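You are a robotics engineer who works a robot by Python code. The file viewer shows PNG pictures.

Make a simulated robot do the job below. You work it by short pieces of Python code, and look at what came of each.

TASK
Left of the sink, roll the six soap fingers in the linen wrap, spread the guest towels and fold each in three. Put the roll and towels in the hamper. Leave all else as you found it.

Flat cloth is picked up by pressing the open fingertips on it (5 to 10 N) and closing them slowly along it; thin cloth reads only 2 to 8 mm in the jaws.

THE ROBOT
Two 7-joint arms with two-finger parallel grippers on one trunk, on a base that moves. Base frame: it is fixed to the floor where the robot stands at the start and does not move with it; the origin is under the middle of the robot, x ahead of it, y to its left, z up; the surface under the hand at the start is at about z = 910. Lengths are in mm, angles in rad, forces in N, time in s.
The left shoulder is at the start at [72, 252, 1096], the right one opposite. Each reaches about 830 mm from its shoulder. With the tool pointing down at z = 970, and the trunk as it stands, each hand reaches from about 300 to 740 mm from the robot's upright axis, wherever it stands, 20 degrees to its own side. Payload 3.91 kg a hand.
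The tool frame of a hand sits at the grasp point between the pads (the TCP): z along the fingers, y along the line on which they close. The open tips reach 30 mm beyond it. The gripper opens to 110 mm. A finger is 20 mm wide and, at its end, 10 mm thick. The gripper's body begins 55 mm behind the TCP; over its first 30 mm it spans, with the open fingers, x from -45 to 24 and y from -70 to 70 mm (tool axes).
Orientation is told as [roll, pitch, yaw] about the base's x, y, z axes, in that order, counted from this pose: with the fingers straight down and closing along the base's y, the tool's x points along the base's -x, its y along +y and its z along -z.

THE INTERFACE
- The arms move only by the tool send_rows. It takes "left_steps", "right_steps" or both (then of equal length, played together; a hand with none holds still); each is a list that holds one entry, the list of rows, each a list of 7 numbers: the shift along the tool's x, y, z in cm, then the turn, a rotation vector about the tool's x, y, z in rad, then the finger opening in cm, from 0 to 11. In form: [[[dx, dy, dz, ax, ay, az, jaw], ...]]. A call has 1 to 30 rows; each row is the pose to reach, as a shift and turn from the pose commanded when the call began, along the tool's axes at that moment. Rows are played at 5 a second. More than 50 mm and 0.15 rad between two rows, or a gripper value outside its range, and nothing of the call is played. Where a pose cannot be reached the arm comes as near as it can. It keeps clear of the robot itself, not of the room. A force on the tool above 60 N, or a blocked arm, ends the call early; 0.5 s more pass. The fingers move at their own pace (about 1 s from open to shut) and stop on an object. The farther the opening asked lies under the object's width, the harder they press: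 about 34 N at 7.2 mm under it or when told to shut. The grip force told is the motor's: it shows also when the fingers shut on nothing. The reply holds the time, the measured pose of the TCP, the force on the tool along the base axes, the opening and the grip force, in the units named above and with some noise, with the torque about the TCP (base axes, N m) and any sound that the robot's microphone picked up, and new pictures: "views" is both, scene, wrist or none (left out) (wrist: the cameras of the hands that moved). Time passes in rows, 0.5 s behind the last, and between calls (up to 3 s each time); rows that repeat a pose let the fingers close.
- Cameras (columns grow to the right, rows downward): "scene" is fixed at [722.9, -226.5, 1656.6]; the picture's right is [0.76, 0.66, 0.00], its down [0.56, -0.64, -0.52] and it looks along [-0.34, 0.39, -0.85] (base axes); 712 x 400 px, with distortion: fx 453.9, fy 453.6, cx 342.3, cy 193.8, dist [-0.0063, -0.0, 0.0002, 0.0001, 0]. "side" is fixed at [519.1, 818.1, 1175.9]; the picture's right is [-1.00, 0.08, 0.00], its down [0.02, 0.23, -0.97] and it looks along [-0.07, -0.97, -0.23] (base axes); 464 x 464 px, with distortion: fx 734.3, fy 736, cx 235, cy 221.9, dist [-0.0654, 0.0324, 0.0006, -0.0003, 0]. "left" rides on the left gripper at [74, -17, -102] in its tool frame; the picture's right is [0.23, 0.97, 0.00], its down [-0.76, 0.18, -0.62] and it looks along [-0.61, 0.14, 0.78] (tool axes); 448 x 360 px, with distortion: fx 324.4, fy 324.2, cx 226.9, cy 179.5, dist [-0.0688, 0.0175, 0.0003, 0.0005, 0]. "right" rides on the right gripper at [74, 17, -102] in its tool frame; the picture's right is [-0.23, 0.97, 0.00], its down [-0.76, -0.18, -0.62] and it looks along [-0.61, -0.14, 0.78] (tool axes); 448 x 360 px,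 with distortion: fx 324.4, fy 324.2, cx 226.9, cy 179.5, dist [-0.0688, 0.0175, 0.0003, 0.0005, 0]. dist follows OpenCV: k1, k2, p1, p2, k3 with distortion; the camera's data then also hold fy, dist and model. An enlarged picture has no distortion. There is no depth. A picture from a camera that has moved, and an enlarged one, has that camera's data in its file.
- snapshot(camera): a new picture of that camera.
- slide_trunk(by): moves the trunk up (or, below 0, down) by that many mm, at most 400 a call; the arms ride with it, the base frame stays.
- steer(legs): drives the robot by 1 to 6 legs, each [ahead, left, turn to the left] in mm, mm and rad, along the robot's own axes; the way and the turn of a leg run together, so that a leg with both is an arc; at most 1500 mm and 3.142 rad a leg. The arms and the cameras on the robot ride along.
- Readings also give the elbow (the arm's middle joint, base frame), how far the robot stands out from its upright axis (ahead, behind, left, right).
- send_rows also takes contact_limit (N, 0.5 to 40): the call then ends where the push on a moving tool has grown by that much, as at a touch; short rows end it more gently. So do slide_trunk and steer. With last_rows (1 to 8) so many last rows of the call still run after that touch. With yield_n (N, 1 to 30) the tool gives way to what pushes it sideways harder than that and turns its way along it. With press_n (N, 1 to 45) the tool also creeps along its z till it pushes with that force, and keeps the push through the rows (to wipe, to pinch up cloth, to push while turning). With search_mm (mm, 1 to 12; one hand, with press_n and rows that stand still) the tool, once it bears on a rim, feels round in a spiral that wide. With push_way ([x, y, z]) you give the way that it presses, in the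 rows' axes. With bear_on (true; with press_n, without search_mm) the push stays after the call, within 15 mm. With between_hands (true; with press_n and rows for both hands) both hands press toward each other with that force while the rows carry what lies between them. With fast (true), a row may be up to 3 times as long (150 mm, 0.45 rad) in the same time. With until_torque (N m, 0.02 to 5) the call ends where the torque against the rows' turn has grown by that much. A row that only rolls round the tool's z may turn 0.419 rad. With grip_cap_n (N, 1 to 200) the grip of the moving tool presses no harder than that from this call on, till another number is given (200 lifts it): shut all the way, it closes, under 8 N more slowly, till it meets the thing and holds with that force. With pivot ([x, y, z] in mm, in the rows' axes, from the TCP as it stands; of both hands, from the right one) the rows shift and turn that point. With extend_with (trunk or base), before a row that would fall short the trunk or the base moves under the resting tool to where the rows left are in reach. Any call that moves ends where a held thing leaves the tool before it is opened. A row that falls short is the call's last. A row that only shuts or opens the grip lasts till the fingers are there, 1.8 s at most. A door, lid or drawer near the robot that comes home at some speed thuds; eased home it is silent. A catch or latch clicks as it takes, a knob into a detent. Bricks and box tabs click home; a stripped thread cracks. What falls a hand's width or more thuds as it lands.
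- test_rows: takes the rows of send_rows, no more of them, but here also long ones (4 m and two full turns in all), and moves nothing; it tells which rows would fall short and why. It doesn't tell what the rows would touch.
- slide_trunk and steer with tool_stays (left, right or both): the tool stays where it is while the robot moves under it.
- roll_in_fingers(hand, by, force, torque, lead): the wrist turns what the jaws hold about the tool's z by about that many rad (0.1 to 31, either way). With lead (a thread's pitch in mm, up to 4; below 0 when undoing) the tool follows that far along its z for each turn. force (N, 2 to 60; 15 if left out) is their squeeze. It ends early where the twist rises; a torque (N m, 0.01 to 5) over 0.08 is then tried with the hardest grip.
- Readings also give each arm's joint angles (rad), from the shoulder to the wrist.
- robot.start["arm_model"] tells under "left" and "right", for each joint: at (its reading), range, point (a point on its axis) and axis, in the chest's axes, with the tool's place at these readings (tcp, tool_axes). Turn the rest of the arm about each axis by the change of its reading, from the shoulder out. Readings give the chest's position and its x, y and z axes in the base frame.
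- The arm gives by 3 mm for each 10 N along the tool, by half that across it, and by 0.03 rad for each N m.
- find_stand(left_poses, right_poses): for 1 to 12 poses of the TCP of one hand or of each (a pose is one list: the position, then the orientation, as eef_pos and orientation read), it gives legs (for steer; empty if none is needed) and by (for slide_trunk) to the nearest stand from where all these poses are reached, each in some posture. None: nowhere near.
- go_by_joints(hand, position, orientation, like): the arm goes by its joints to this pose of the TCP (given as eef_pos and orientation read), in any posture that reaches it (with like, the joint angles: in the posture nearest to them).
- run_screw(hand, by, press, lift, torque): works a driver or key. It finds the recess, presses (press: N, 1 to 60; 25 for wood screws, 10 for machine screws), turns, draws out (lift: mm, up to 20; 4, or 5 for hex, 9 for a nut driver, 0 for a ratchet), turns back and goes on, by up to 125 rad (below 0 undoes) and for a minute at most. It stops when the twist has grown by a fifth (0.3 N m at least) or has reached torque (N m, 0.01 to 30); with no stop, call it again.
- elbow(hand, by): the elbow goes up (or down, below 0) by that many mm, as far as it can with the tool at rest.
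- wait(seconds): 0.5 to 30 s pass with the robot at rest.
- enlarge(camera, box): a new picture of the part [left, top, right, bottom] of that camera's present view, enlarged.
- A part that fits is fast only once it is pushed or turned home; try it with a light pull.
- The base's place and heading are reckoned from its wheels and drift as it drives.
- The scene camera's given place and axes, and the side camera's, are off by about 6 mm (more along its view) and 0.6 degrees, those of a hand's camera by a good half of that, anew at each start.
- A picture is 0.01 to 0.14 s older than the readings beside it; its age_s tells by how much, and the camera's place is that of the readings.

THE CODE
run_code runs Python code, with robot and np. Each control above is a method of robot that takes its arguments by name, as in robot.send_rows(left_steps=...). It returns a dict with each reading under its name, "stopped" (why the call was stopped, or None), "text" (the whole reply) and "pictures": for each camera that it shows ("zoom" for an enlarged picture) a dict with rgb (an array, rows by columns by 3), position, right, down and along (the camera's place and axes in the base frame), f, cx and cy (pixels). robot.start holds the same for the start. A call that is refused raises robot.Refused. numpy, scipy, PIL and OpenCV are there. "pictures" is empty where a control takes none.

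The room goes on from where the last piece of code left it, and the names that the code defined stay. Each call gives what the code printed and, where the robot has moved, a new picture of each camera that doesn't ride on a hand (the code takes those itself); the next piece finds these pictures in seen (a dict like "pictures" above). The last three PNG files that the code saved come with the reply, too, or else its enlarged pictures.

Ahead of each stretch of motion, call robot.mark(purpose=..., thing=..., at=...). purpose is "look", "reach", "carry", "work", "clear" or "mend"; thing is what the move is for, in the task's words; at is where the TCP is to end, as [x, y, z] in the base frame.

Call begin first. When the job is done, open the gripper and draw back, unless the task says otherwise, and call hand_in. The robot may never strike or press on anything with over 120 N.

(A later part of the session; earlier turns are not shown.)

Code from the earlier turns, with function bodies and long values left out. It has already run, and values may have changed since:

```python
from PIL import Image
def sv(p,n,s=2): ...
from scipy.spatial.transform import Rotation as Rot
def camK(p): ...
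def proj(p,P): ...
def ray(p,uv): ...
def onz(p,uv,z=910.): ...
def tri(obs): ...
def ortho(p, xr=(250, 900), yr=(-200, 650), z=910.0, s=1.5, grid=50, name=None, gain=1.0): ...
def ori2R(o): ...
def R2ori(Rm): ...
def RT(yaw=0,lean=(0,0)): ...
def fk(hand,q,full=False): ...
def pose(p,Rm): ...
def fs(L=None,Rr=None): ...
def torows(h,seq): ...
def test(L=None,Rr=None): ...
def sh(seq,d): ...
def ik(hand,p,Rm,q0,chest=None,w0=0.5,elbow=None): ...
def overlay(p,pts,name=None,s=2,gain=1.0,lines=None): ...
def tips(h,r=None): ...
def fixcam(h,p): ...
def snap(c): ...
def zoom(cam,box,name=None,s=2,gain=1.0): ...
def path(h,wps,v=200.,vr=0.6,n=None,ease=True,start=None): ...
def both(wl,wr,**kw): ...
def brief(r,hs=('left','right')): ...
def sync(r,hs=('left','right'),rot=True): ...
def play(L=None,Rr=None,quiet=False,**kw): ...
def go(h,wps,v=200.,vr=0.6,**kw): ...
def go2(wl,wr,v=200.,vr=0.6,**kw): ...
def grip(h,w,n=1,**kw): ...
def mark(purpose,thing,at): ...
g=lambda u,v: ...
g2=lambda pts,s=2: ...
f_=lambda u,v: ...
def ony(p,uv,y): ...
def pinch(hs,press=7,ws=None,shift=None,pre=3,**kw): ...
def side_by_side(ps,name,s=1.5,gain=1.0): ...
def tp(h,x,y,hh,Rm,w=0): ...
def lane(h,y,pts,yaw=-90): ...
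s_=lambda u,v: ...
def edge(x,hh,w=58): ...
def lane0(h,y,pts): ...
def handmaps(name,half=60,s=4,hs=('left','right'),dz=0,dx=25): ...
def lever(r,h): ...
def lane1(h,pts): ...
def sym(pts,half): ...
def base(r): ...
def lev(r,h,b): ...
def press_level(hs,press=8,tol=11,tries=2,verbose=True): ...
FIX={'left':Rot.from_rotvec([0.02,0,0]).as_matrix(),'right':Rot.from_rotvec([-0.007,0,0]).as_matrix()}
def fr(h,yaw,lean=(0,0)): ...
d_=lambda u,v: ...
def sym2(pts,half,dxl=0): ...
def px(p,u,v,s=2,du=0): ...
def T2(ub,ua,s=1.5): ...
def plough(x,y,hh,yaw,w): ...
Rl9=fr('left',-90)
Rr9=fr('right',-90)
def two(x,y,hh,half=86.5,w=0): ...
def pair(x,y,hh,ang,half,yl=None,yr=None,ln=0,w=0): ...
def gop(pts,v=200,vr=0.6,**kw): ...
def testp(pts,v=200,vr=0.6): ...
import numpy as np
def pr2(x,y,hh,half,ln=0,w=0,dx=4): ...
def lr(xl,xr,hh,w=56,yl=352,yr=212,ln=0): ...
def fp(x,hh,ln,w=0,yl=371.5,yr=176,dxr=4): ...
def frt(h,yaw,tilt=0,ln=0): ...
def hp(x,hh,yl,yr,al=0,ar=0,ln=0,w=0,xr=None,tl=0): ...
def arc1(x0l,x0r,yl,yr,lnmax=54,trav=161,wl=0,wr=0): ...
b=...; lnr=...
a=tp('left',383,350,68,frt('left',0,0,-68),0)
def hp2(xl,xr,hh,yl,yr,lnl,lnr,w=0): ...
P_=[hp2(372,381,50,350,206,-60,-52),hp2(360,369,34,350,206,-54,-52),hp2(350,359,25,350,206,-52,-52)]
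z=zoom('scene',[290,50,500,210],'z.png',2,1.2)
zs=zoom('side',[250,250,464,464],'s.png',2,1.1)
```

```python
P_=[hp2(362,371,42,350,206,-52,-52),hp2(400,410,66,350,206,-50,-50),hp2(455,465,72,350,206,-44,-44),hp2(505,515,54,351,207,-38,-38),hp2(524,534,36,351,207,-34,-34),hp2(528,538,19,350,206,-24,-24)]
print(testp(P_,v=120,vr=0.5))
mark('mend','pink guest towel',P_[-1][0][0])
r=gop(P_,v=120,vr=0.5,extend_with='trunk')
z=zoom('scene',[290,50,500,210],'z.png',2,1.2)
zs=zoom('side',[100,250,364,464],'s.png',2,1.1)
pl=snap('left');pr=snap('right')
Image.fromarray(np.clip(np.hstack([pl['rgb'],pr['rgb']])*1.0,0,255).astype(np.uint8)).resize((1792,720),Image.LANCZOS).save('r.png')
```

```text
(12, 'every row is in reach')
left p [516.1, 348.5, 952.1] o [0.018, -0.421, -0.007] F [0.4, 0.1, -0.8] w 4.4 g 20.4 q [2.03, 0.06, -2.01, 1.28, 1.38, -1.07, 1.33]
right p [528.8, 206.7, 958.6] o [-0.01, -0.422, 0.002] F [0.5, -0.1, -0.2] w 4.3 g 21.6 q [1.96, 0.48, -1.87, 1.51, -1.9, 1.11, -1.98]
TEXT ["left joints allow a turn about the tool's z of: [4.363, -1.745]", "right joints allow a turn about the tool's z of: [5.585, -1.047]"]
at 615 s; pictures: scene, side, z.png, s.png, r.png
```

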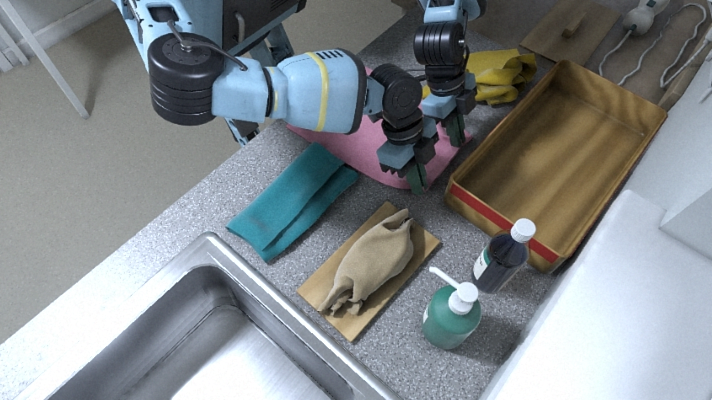

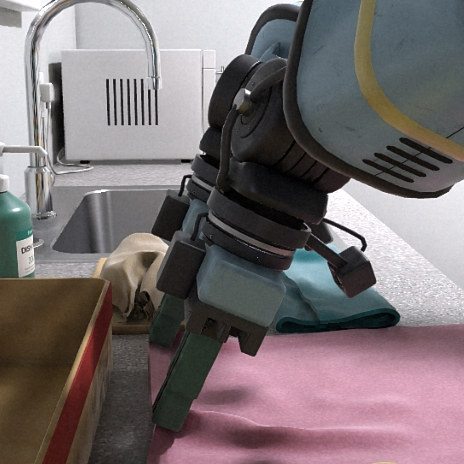

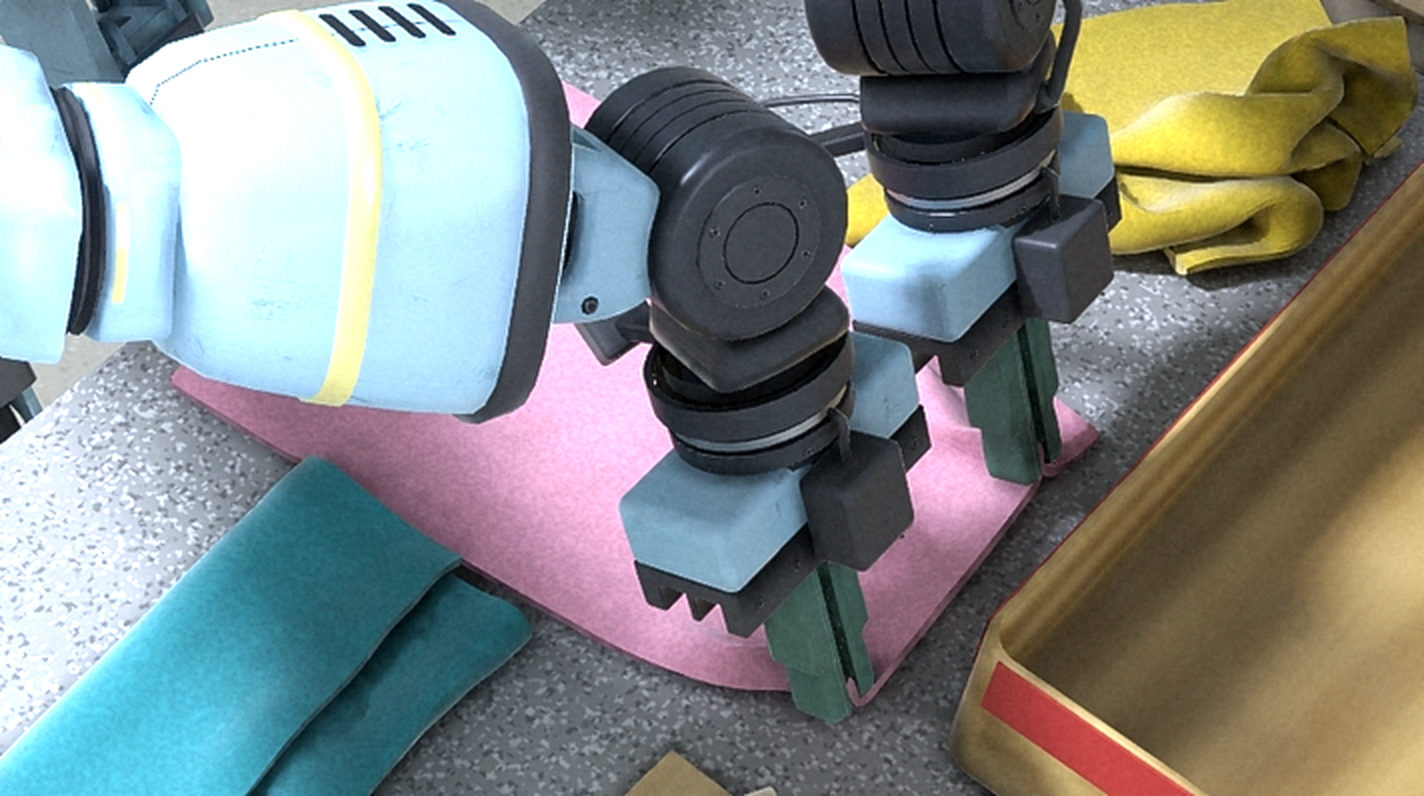

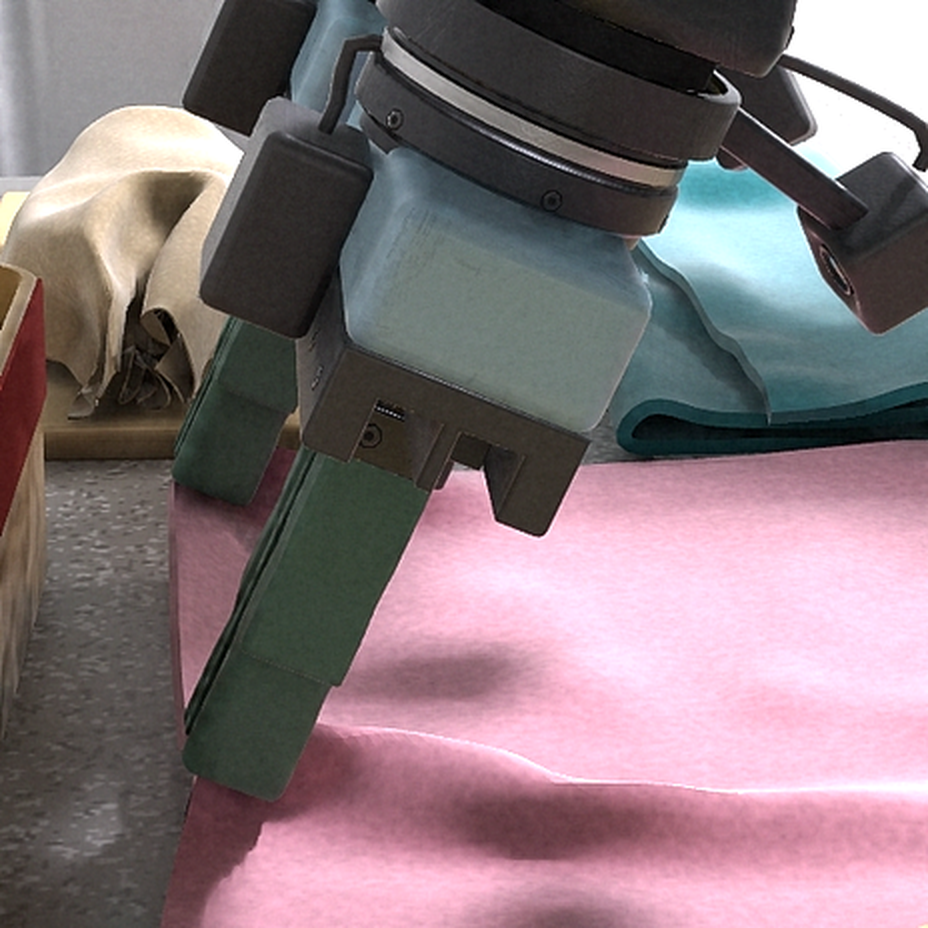

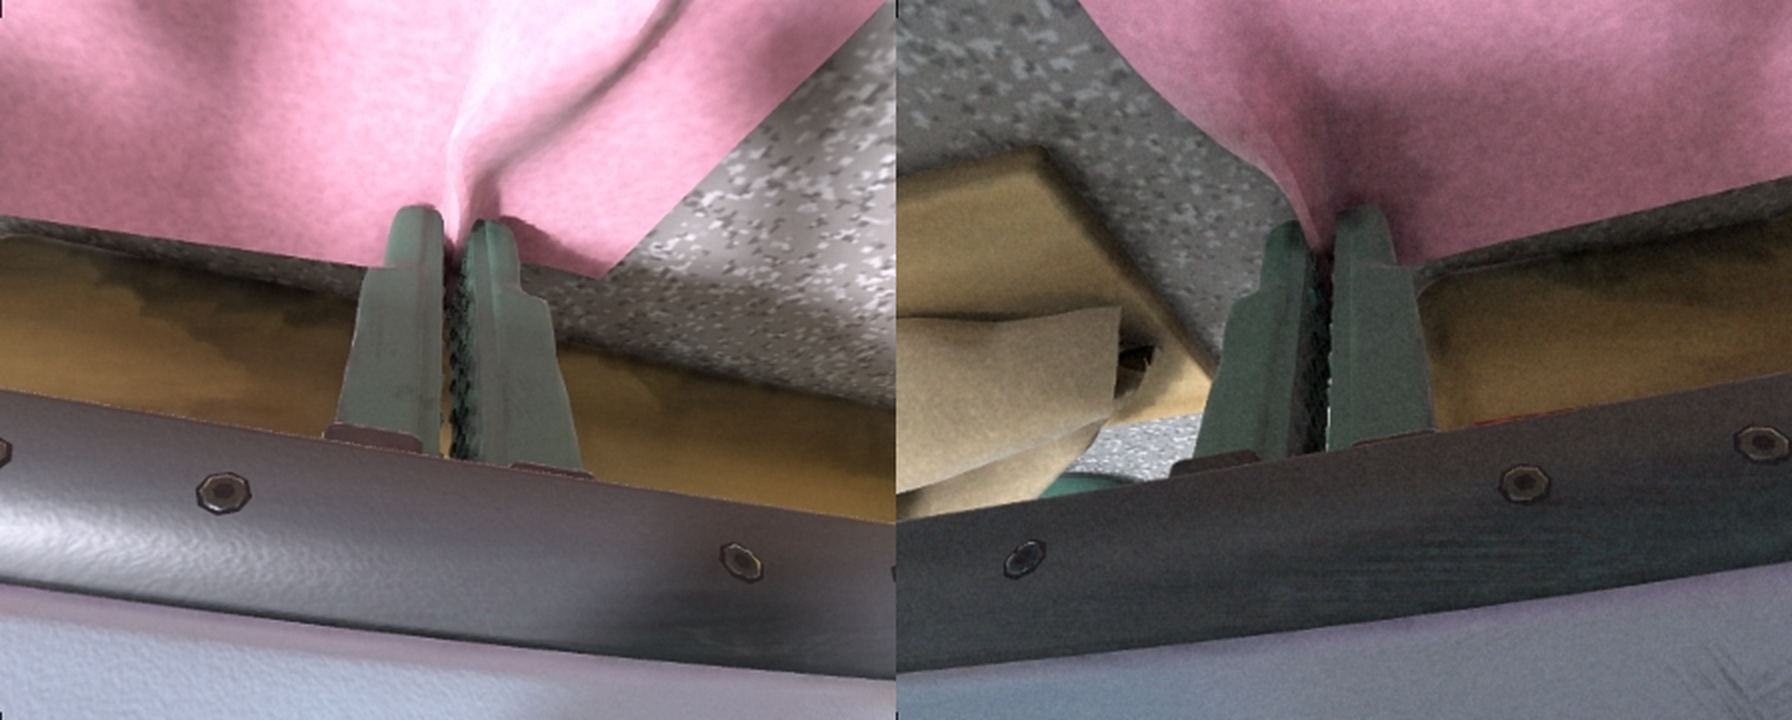

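```python
for h,Rm in (('left',Rl9),('right',Rr9)): print(h,np.round(Rot.from_matrix(Rm@fr(h,-90).T).as_rotvec(),3),np.round(Rot.from_matrix(FIX[h]).as_rotvec(),3))
def cp(xl,xr,hh,yl,yr,ln=0,w=0,al=-90,ar=-90): return (tp('left',xl,yl,hh,fr('left',al,(ln,0)),w),tp('right',xr,yr,hh,fr('right',ar,(ln,0)),w))
Q_=[hp2(529,539,10,366,193,-12,-12,w=36),hp2(526,536,30,376,190,-6,-6,w=42),cp(522,532,44,394,196,0,38,-45,-45),cp(524,534,30,404,201,2,34)]
print(testp(Q_,v=90,vr=0.7))
mark('reach','pink guest towel',Q_[-1][0][0])
r=gop(Q_,v=90,vr=0.7,extend_with='trunk')
o=handmaps('hm.png',half=60,s=5,dx=0,dz=3)
z=zoom('scene',[270,30,500,210],'z.png',2,1.3)
print(tips('left'),tips('right'))
```

```text
left [0. 0. 0.] [0.02 0.   0.  ]
right [0. 0. 0.] [-0.01  0.    0.  ]
(16, 'every row is in reach')
left p [525.4, 402.3, 965.8] o [-0.035, 0.023, -1.571] F [0.6, -0.1, -0.6] w 35.3 g 0.0 q [1.91, 0.04, -1.78, 0.82, 1.73, -1.46, -0.8]
right p [538.5, 201.5, 972.3] o [-0.033, -0.011, -1.574] F [0.1, -0.3, 0.0] w 34.0 g 0.1 q [1.94, 0.27, -1.81, 0.96, -1.4, 1.44, -0.91]
TEXT ["left joints allow a turn about the tool's z of: [2.094, -3.84]", "right joints allow a turn about the tool's z of: [4.014, -2.094]"]
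[[541.99 413.   935.44]
 [506.71 412.98 936.67]
 [541.99 393.   934.98]
 [506.71 392.98 936.21]] [[554.53 211.11 941.65]
 [520.55 211.23 942.77]
 [554.47 191.11 941.87]
 [520.49 191.23 942.99]]
at 619 s; pictures: scene, side, hm.png, z.png
```

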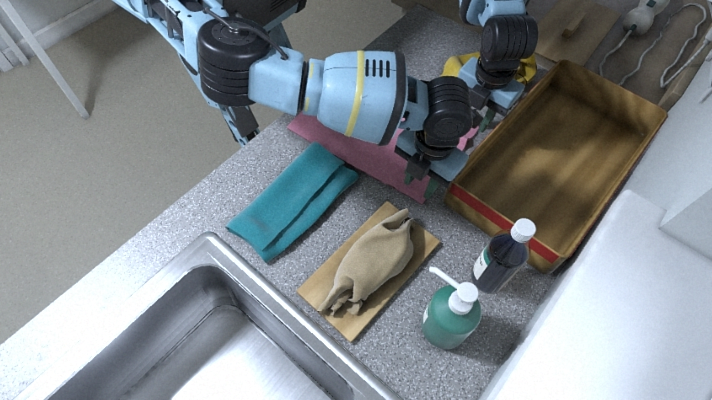

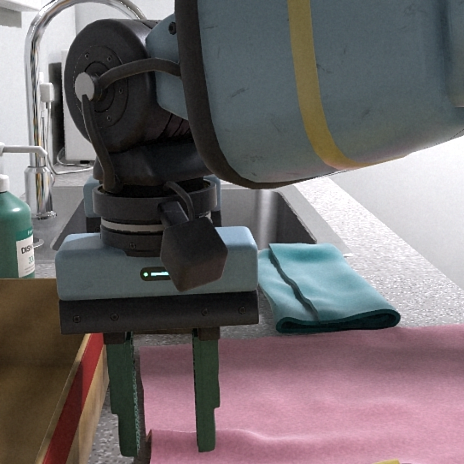

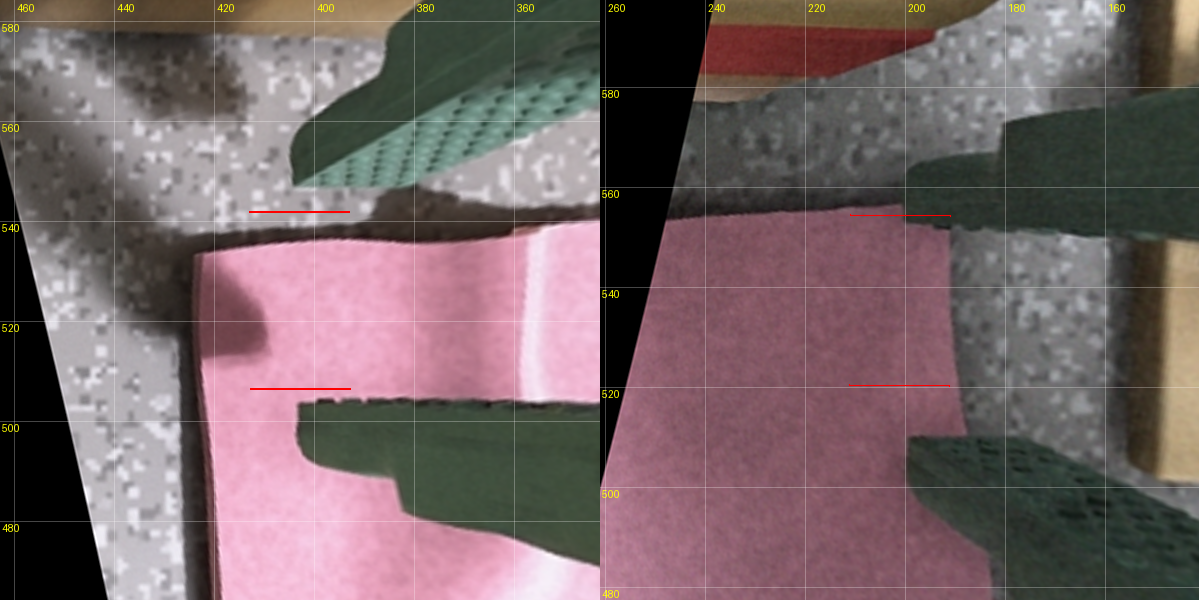

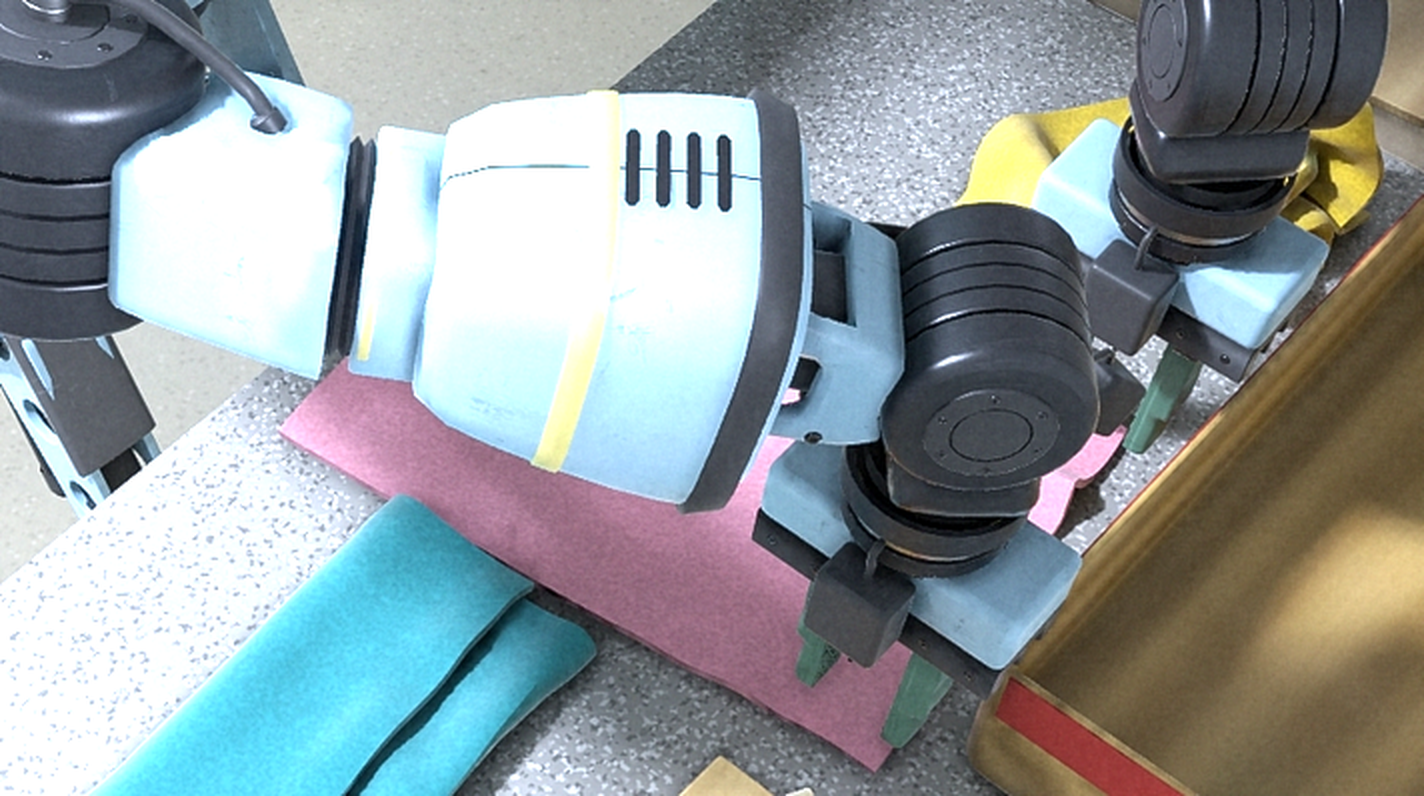

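```python
P_=[cp(524.5,541,9,403,211,2,34)]
mark('reach','pink guest towel',P_[-1][0][0])
r=gop(P_,v=60); print(tips('left'),tips('right'))
r=pinch(['left','right'],press=8,cap=20,shift={'left':(-14,0,0),'right':(-14,0,0)})
pl=snap('left');pr=snap('right')
Image.fromarray(np.clip(np.hstack([pl['rgb'],pr['rgb']*1.4])*1.0,0,255).astype(np.uint8)).resize((1792,720),Image.LANCZOS).save('r.png')
zs=zoom('side',[60,290,260,464],'s.png',2,1.3)
print(tips('left').mean(0),tips('right').mean(0))
```

```text
left p [525.9, 401.7, 945.1] o [-0.035, 0.023, -1.569] F [0.5, 0.3, -0.4] w 35.3 g 0.0 q [1.87, 0.03, -1.78, 0.79, 1.71, -1.44, -0.81]
right p [545.4, 210.6, 951.7] o [-0.032, -0.011, -1.573] F [-0.3, -0.3, 0.3] w 33.9 g 0.1 q [1.9, 0.22, -1.81, 0.87, -1.4, 1.42, -0.94]
TEXT ["left joints allow a turn about the tool's z of: [2.094, -3.84]", "right joints allow a turn about the tool's z of: [4.014, -1.92]"]
[[542.47 412.43 914.74]
 [507.19 412.34 915.97]
 [542.51 392.44 914.28]
 [507.23 392.34 915.51]] [[561.4  220.23 921.06]
 [527.52 220.31 922.15]
 [561.36 200.23 921.28]
 [527.48 200.32 922.37]]
left p [512.4, 401.2, 942.0] o [-0.025, 0.019, -1.566] F [2.5, 0.4, 7.5] w 4.4 g 21.3 q [1.87, 0.08, -1.78, 0.92, 1.68, -1.41, -0.73]
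right p [532.2, 211.5, 945.8] o [-0.023, -0.005, -1.571] F [2.4, -0.3, 8.0] w 4.6 g 20.2 q [1.9, 0.27, -1.82, 0.98, -1.42, 1.39, -0.87]
TEXT ["left joints allow a turn about the tool's z of: [2.269, -3.665]", "right joints allow a turn about the tool's z of: [3.84, -2.094]"]
[511.65 401.77 912.01] [531.51 211.35 915.81]
at 623 s; pictures: scene, side, r.png, s.png
```

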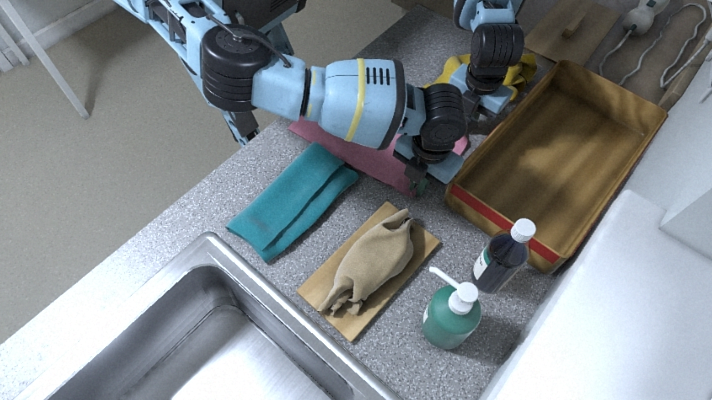

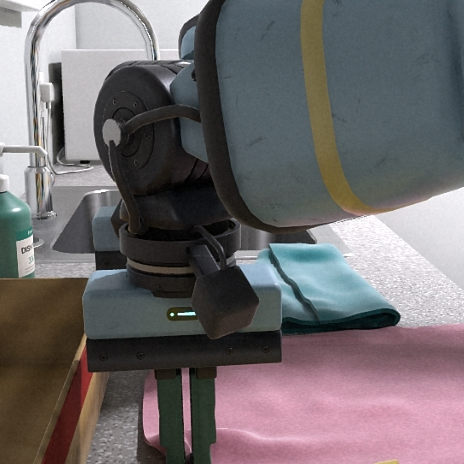

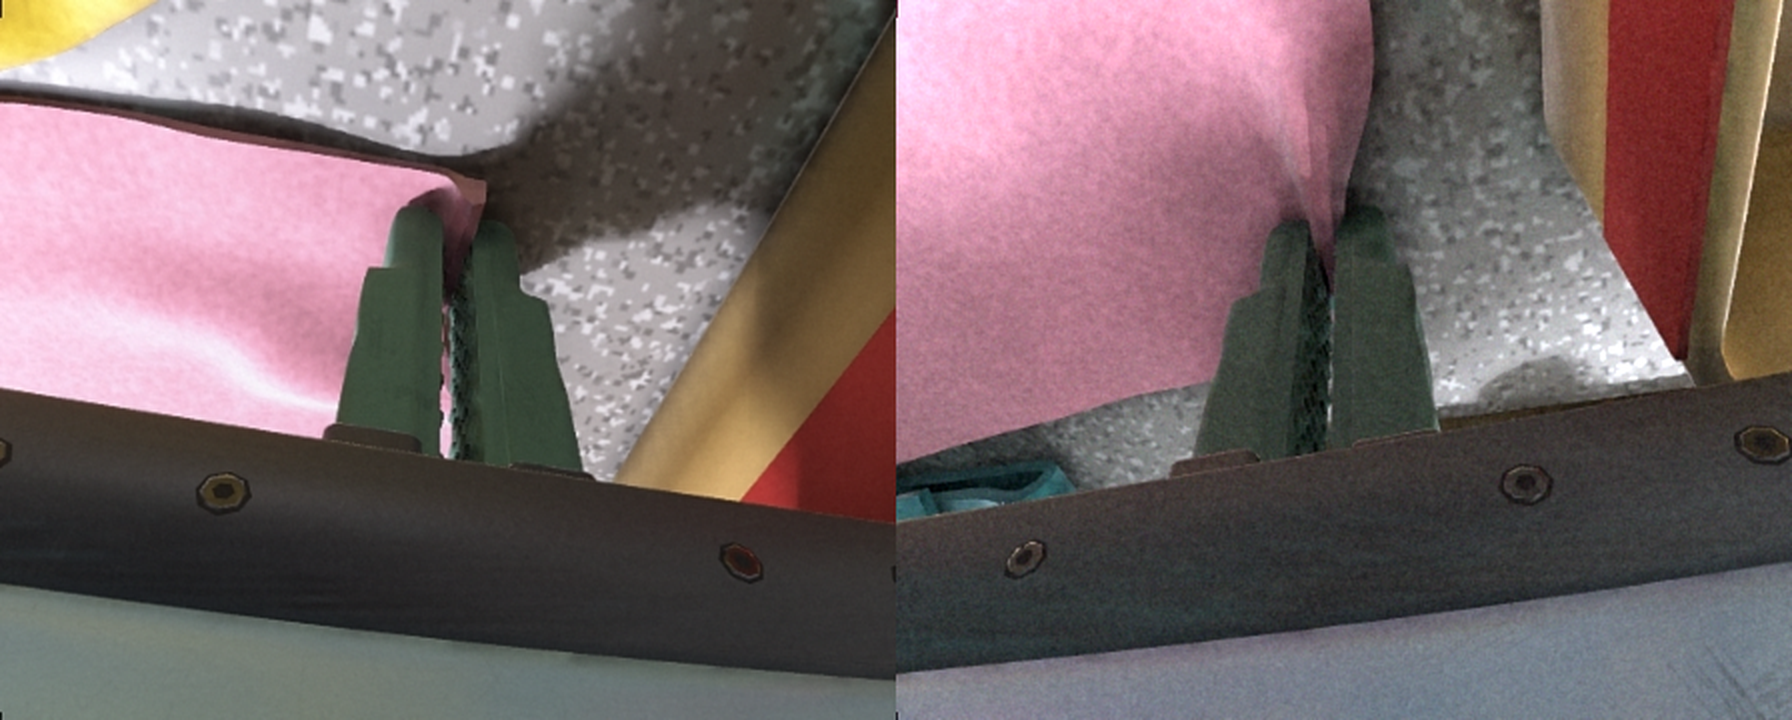

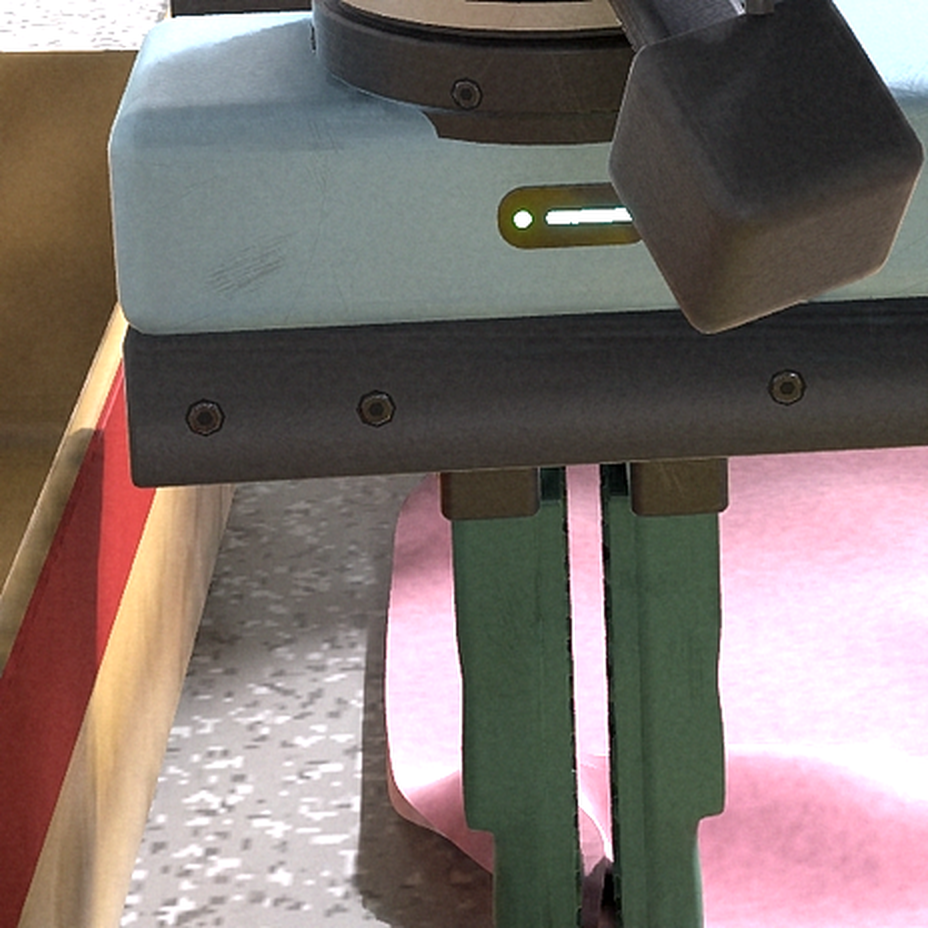

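```python
def arcx(x0l,x0r,yl,yr,sgn,trav=148,lnmax=30,wl=3,wr=3,w=0,hs=(18,46,64,66,48,27)):
    out=[]
    for d,hh,f,k in zip((2,20,52,trav-56,trav-22,trav),hs,(0,.17,.4,.67,.9,1),(0,.5,1,1,1,1)):
        out.append(cp(x0l+sgn*d,x0r+sgn*d,hh,yl+wl*k,yr-wr*k,sgn*lnmax*f,w))
    return out
F1=arcx(511.6,531.5,402,211,-1,trav=146)
print(testp(F1,v=120,vr=0.5))
mark('work','pink guest towel',F1[-1][0][0])
gop(F1,v=120,vr=0.5)
z=zoom('scene',[290,50,500,210],'z.png',2,1.2)
zs=zoom('side',[220,250,464,464],'s.png',2,1.1)
pl=snap('left');pr=snap('right')
Image.fromarray(np.clip(np.hstack([pl['rgb'],pr['rgb']*1.2])*1.0,0,255).astype(np.uint8)).resize((1792,720),Image.LANCZOS).save('r.png')
```

```text
(10, 'every row is in reach')
left p [349.6, 404.6, 958.7] o [0.522, 0.017, -1.567] F [0.6, 0.3, -1.0] w 4.3 g 20.0 q [2.05, 0.33, -1.97, 2.11, 0.98, -1.36, 0.35]
right p [369.4, 208.9, 963.2] o [0.529, -0.009, -1.578] F [0.6, -0.4, -0.3] w 4.4 g 20.4 q [2.05, 0.65, -1.99, 2.21, -2.23, 1.29, 0.16]
TEXT ["left joints allow a turn about the tool's z of: [3.84, -3.316]", "right joints allow a turn about the tool's z of: [3.665, -3.491]"]
at 625 s; pictures: scene, side, z.png, s.png, r.png
```

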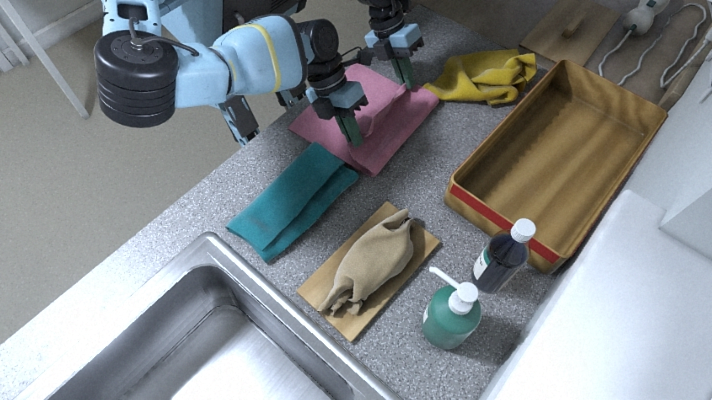

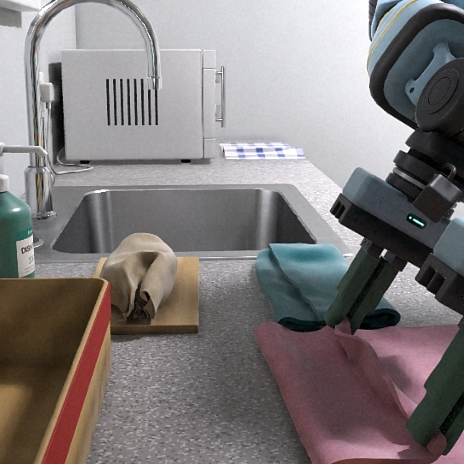

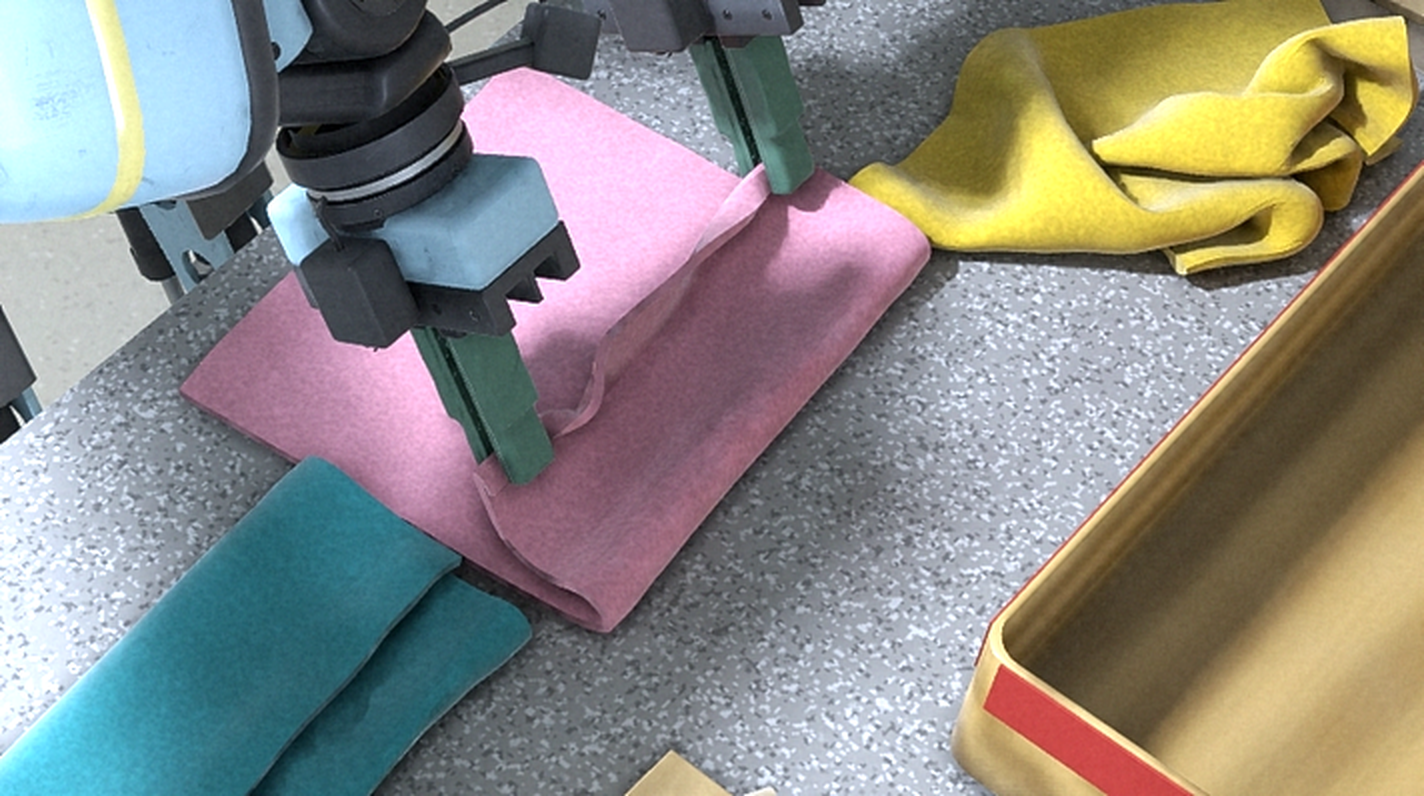

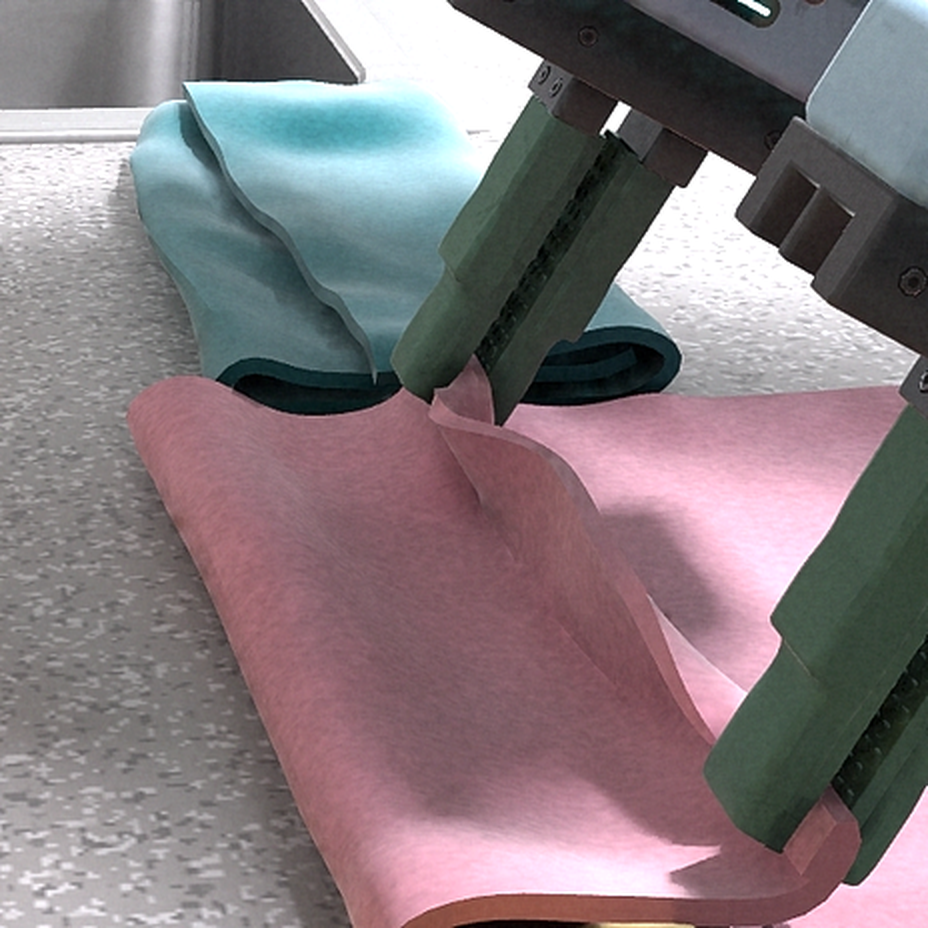

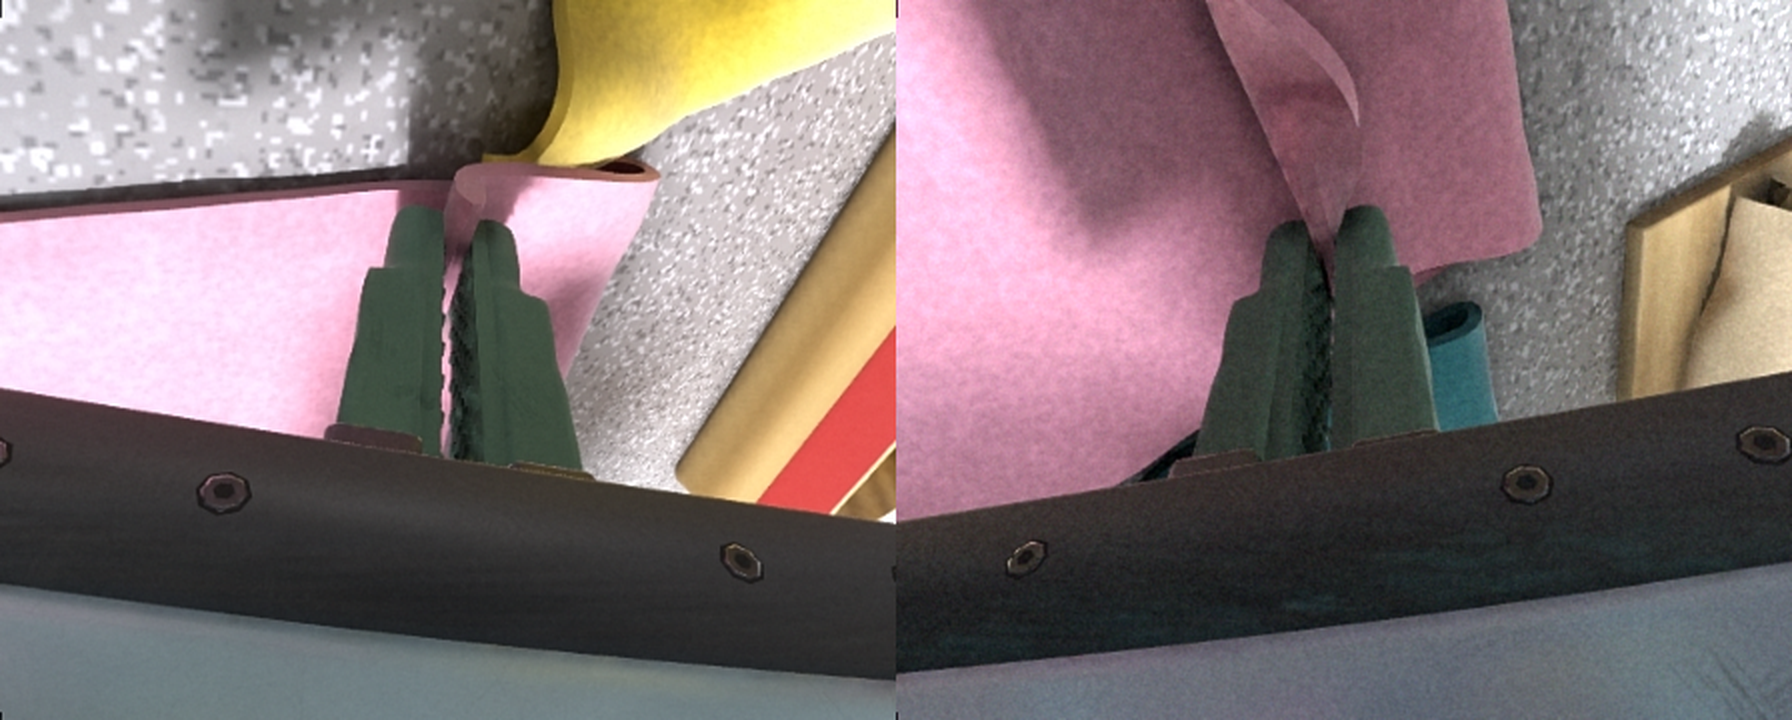

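```python
for nm,(u,v) in (('foldR',(607,630)),('foldM',(770,445)),('foldL',(931,250)),('nearR',(181,392)),('nearL',(528,62))): print(nm,[np.round(onz(z,(u/2,v/2),zz)[0],1).tolist() for zz in (914,920)])
```

```text
foldR [[446.8, 186.5, 914.0], [449.0, 183.1, 920.0]]
foldM [[440.1, 303.1, 914.0], [442.3, 298.8, 920.0]]
foldL [[428.5, 437.4, 914.0], [430.9, 432.1, 920.0]]
nearR [[234.6, 162.4, 914.0], [238.5, 159.3, 920.0]]
nearL [[217.9, 411.4, 914.0], [222.0, 406.3, 920.0]]
at 625 s; pictures: none, as the robot has not moved
```

```python
Q_=[cp(361,381,29,405,208,-29,24),cp(345,365,52,403,205,-22,34),cp(280,302,56,392,190,-8,34,-87,-87),cp(231,253,28,383,181,-2,34,-86,-86)]
print(testp(Q_,v=130,vr=0.6))
mark('reach','pink guest towel',Q_[-1][0][0])
r=gop(Q_,v=130,vr=0.6)
o=handmaps('hm.png',half=60,s=5,dx=0,dz=3)
z=zoom('scene',[270,40,480,200],'z.png',2,1.1)
ortho(z,xr=(190,480),yr=(130,470),z=914,s=3,grid=20,name='o.png')
print(tips('left'),tips('right'))
```

```text
(8, 'every row is in reach')
left p [228.8, 382.5, 963.9] o [0.04, 0.021, -1.499] F [0.6, 0.3, -0.4] w 34.3 g 0.1 q [2.0, 0.28, -1.83, 2.18, 1.49, -1.36, 0.4]
right p [250.1, 181.8, 967.6] o [0.036, -0.011, -1.506] F [0.4, -0.4, 0.1] w 34.0 g 0.1 q [2.1, 0.78, -1.96, 2.36, -1.69, 1.31, -0.06]
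TEXT ["left joints allow a turn about the tool's z of: [3.316, -2.618]", "right joints allow a turn about the tool's z of: [2.967, -2.967]"]
[[246.33 394.4  934.83]
 [212.14 391.97 933.45]
 [247.76 374.46 934.41]
 [213.58 372.03 933.03]] [[267.5  192.63 938.12]
 [233.6  190.41 936.9 ]
 [268.8  172.67 938.34]
 [234.89 170.46 937.12]]
at 627 s; pictures: scene, side, hm.png, z.png, o.png
```

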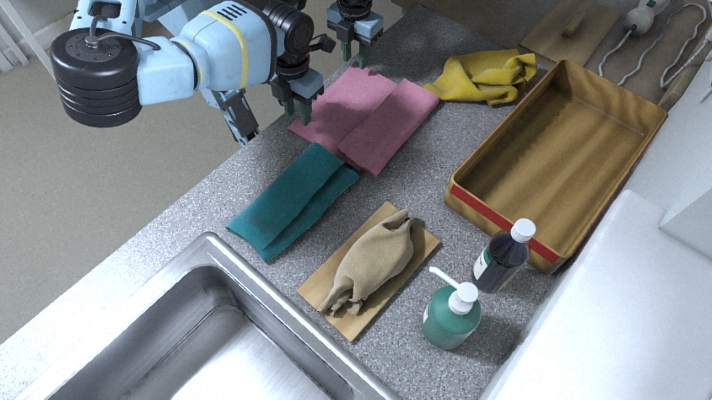

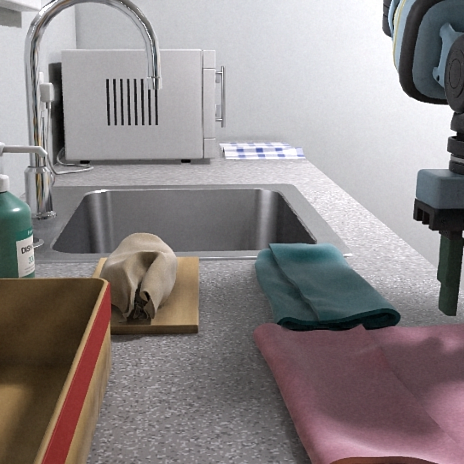

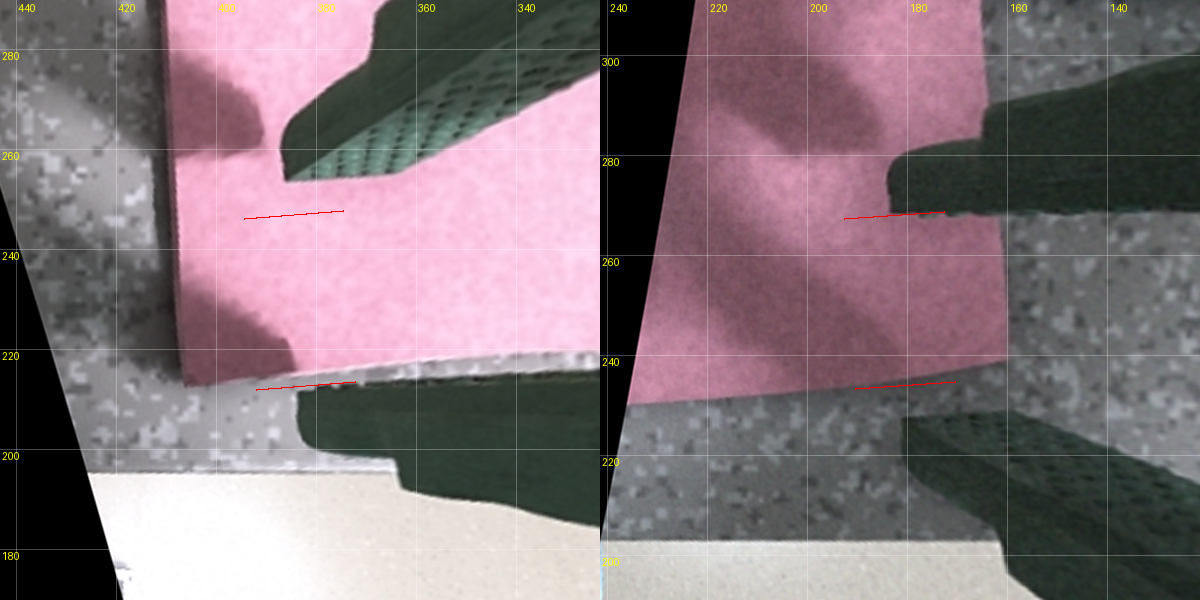

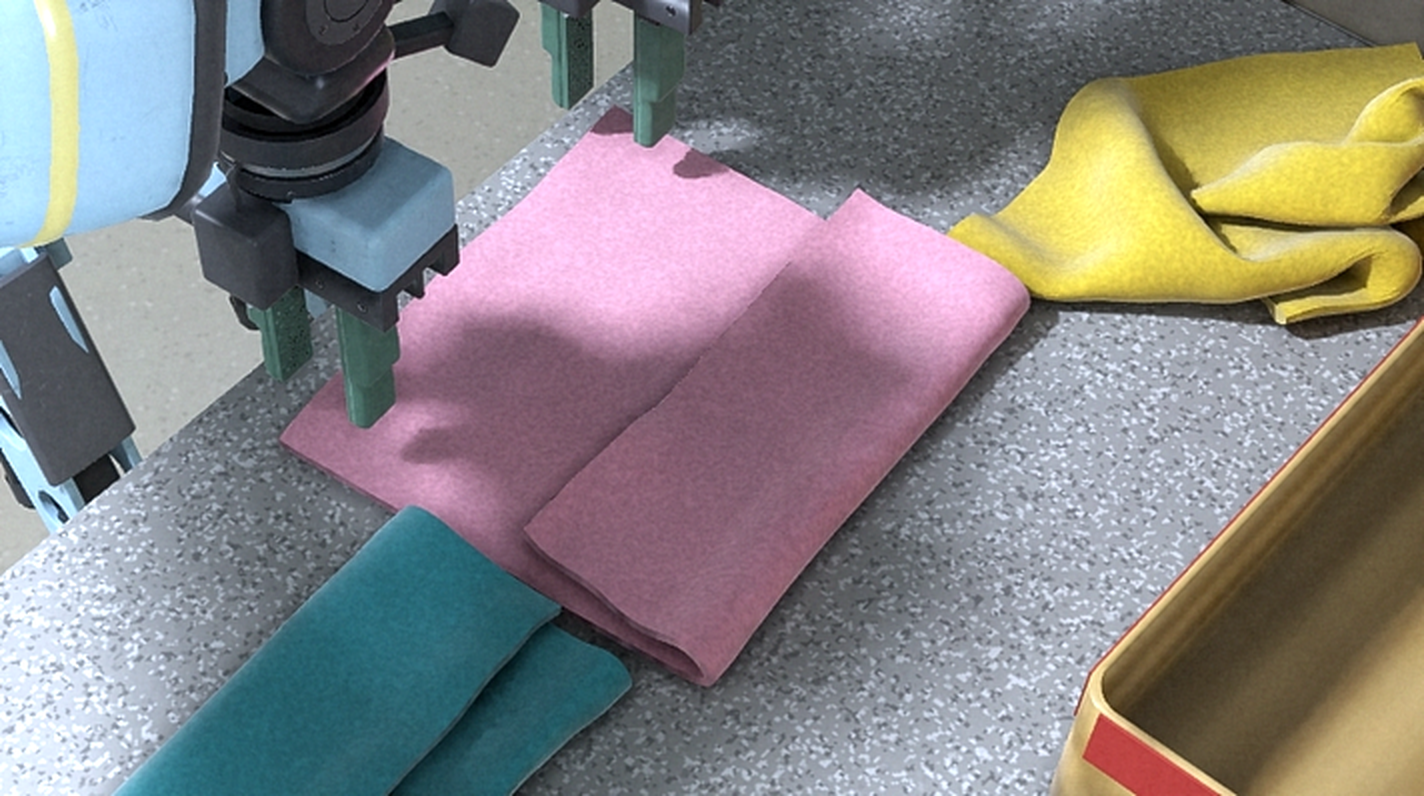

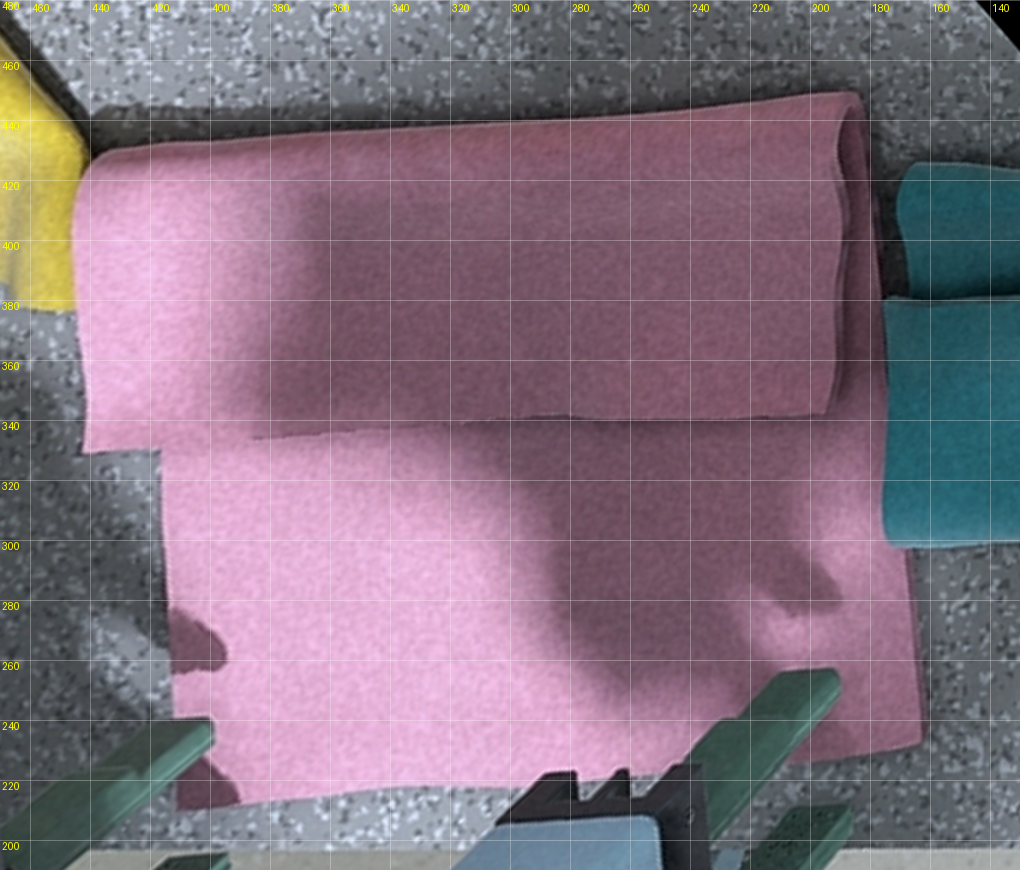

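```python
P_=[cp(229.3,250.5,8,384,181,-2,34,-86,-86)]
mark('reach','pink guest towel',P_[-1][0][0])
r=gop(P_,v=60,quiet=True); print(tips('left'),tips('right'))
r=pinch(['left','right'],press=8,cap=20,shift={'left':(14,1,0),'right':(14,1,0)})
pl=snap('left');pr=snap('right')
Image.fromarray(np.clip(np.hstack([pl['rgb'],pr['rgb']*1.4])*1.0,0,255).astype(np.uint8)).resize((1792,720),Image.LANCZOS).save('r.png')
print(tips('left').mean(0),tips('right').mean(0))
```

```text
[[245.03 394.84 914.61]
 [210.85 392.41 913.23]
 [246.47 374.9  914.23]
 [212.28 372.47 912.85]] [[267.8  192.33 922.62]
 [233.9  190.11 921.4 ]
 [269.1  172.37 922.84]
 [235.19 170.16 921.62]]
left p [240.3, 384.1, 941.8] o [0.045, 0.016, -1.504] F [0.0, -0.3, 6.9] w 9.8 g 19.3 q [1.96, 0.29, -1.86, 2.14, 1.43, -1.34, 0.36]
right p [262.9, 182.5, 944.9] o [0.045, -0.009, -1.503] F [-1.9, -0.5, 7.7] w 4.6 g 21.1 q [2.04, 0.76, -1.97, 2.31, -1.75, 1.28, -0.08]
TEXT ["left joints allow a turn about the tool's z of: [3.316, -2.618]", "right joints allow a turn about the tool's z of: [3.142, -2.967]"]
[241.61 384.67 911.83] [264.26 182.32 914.93]
at 631 s; pictures: scene, side, r.png
```

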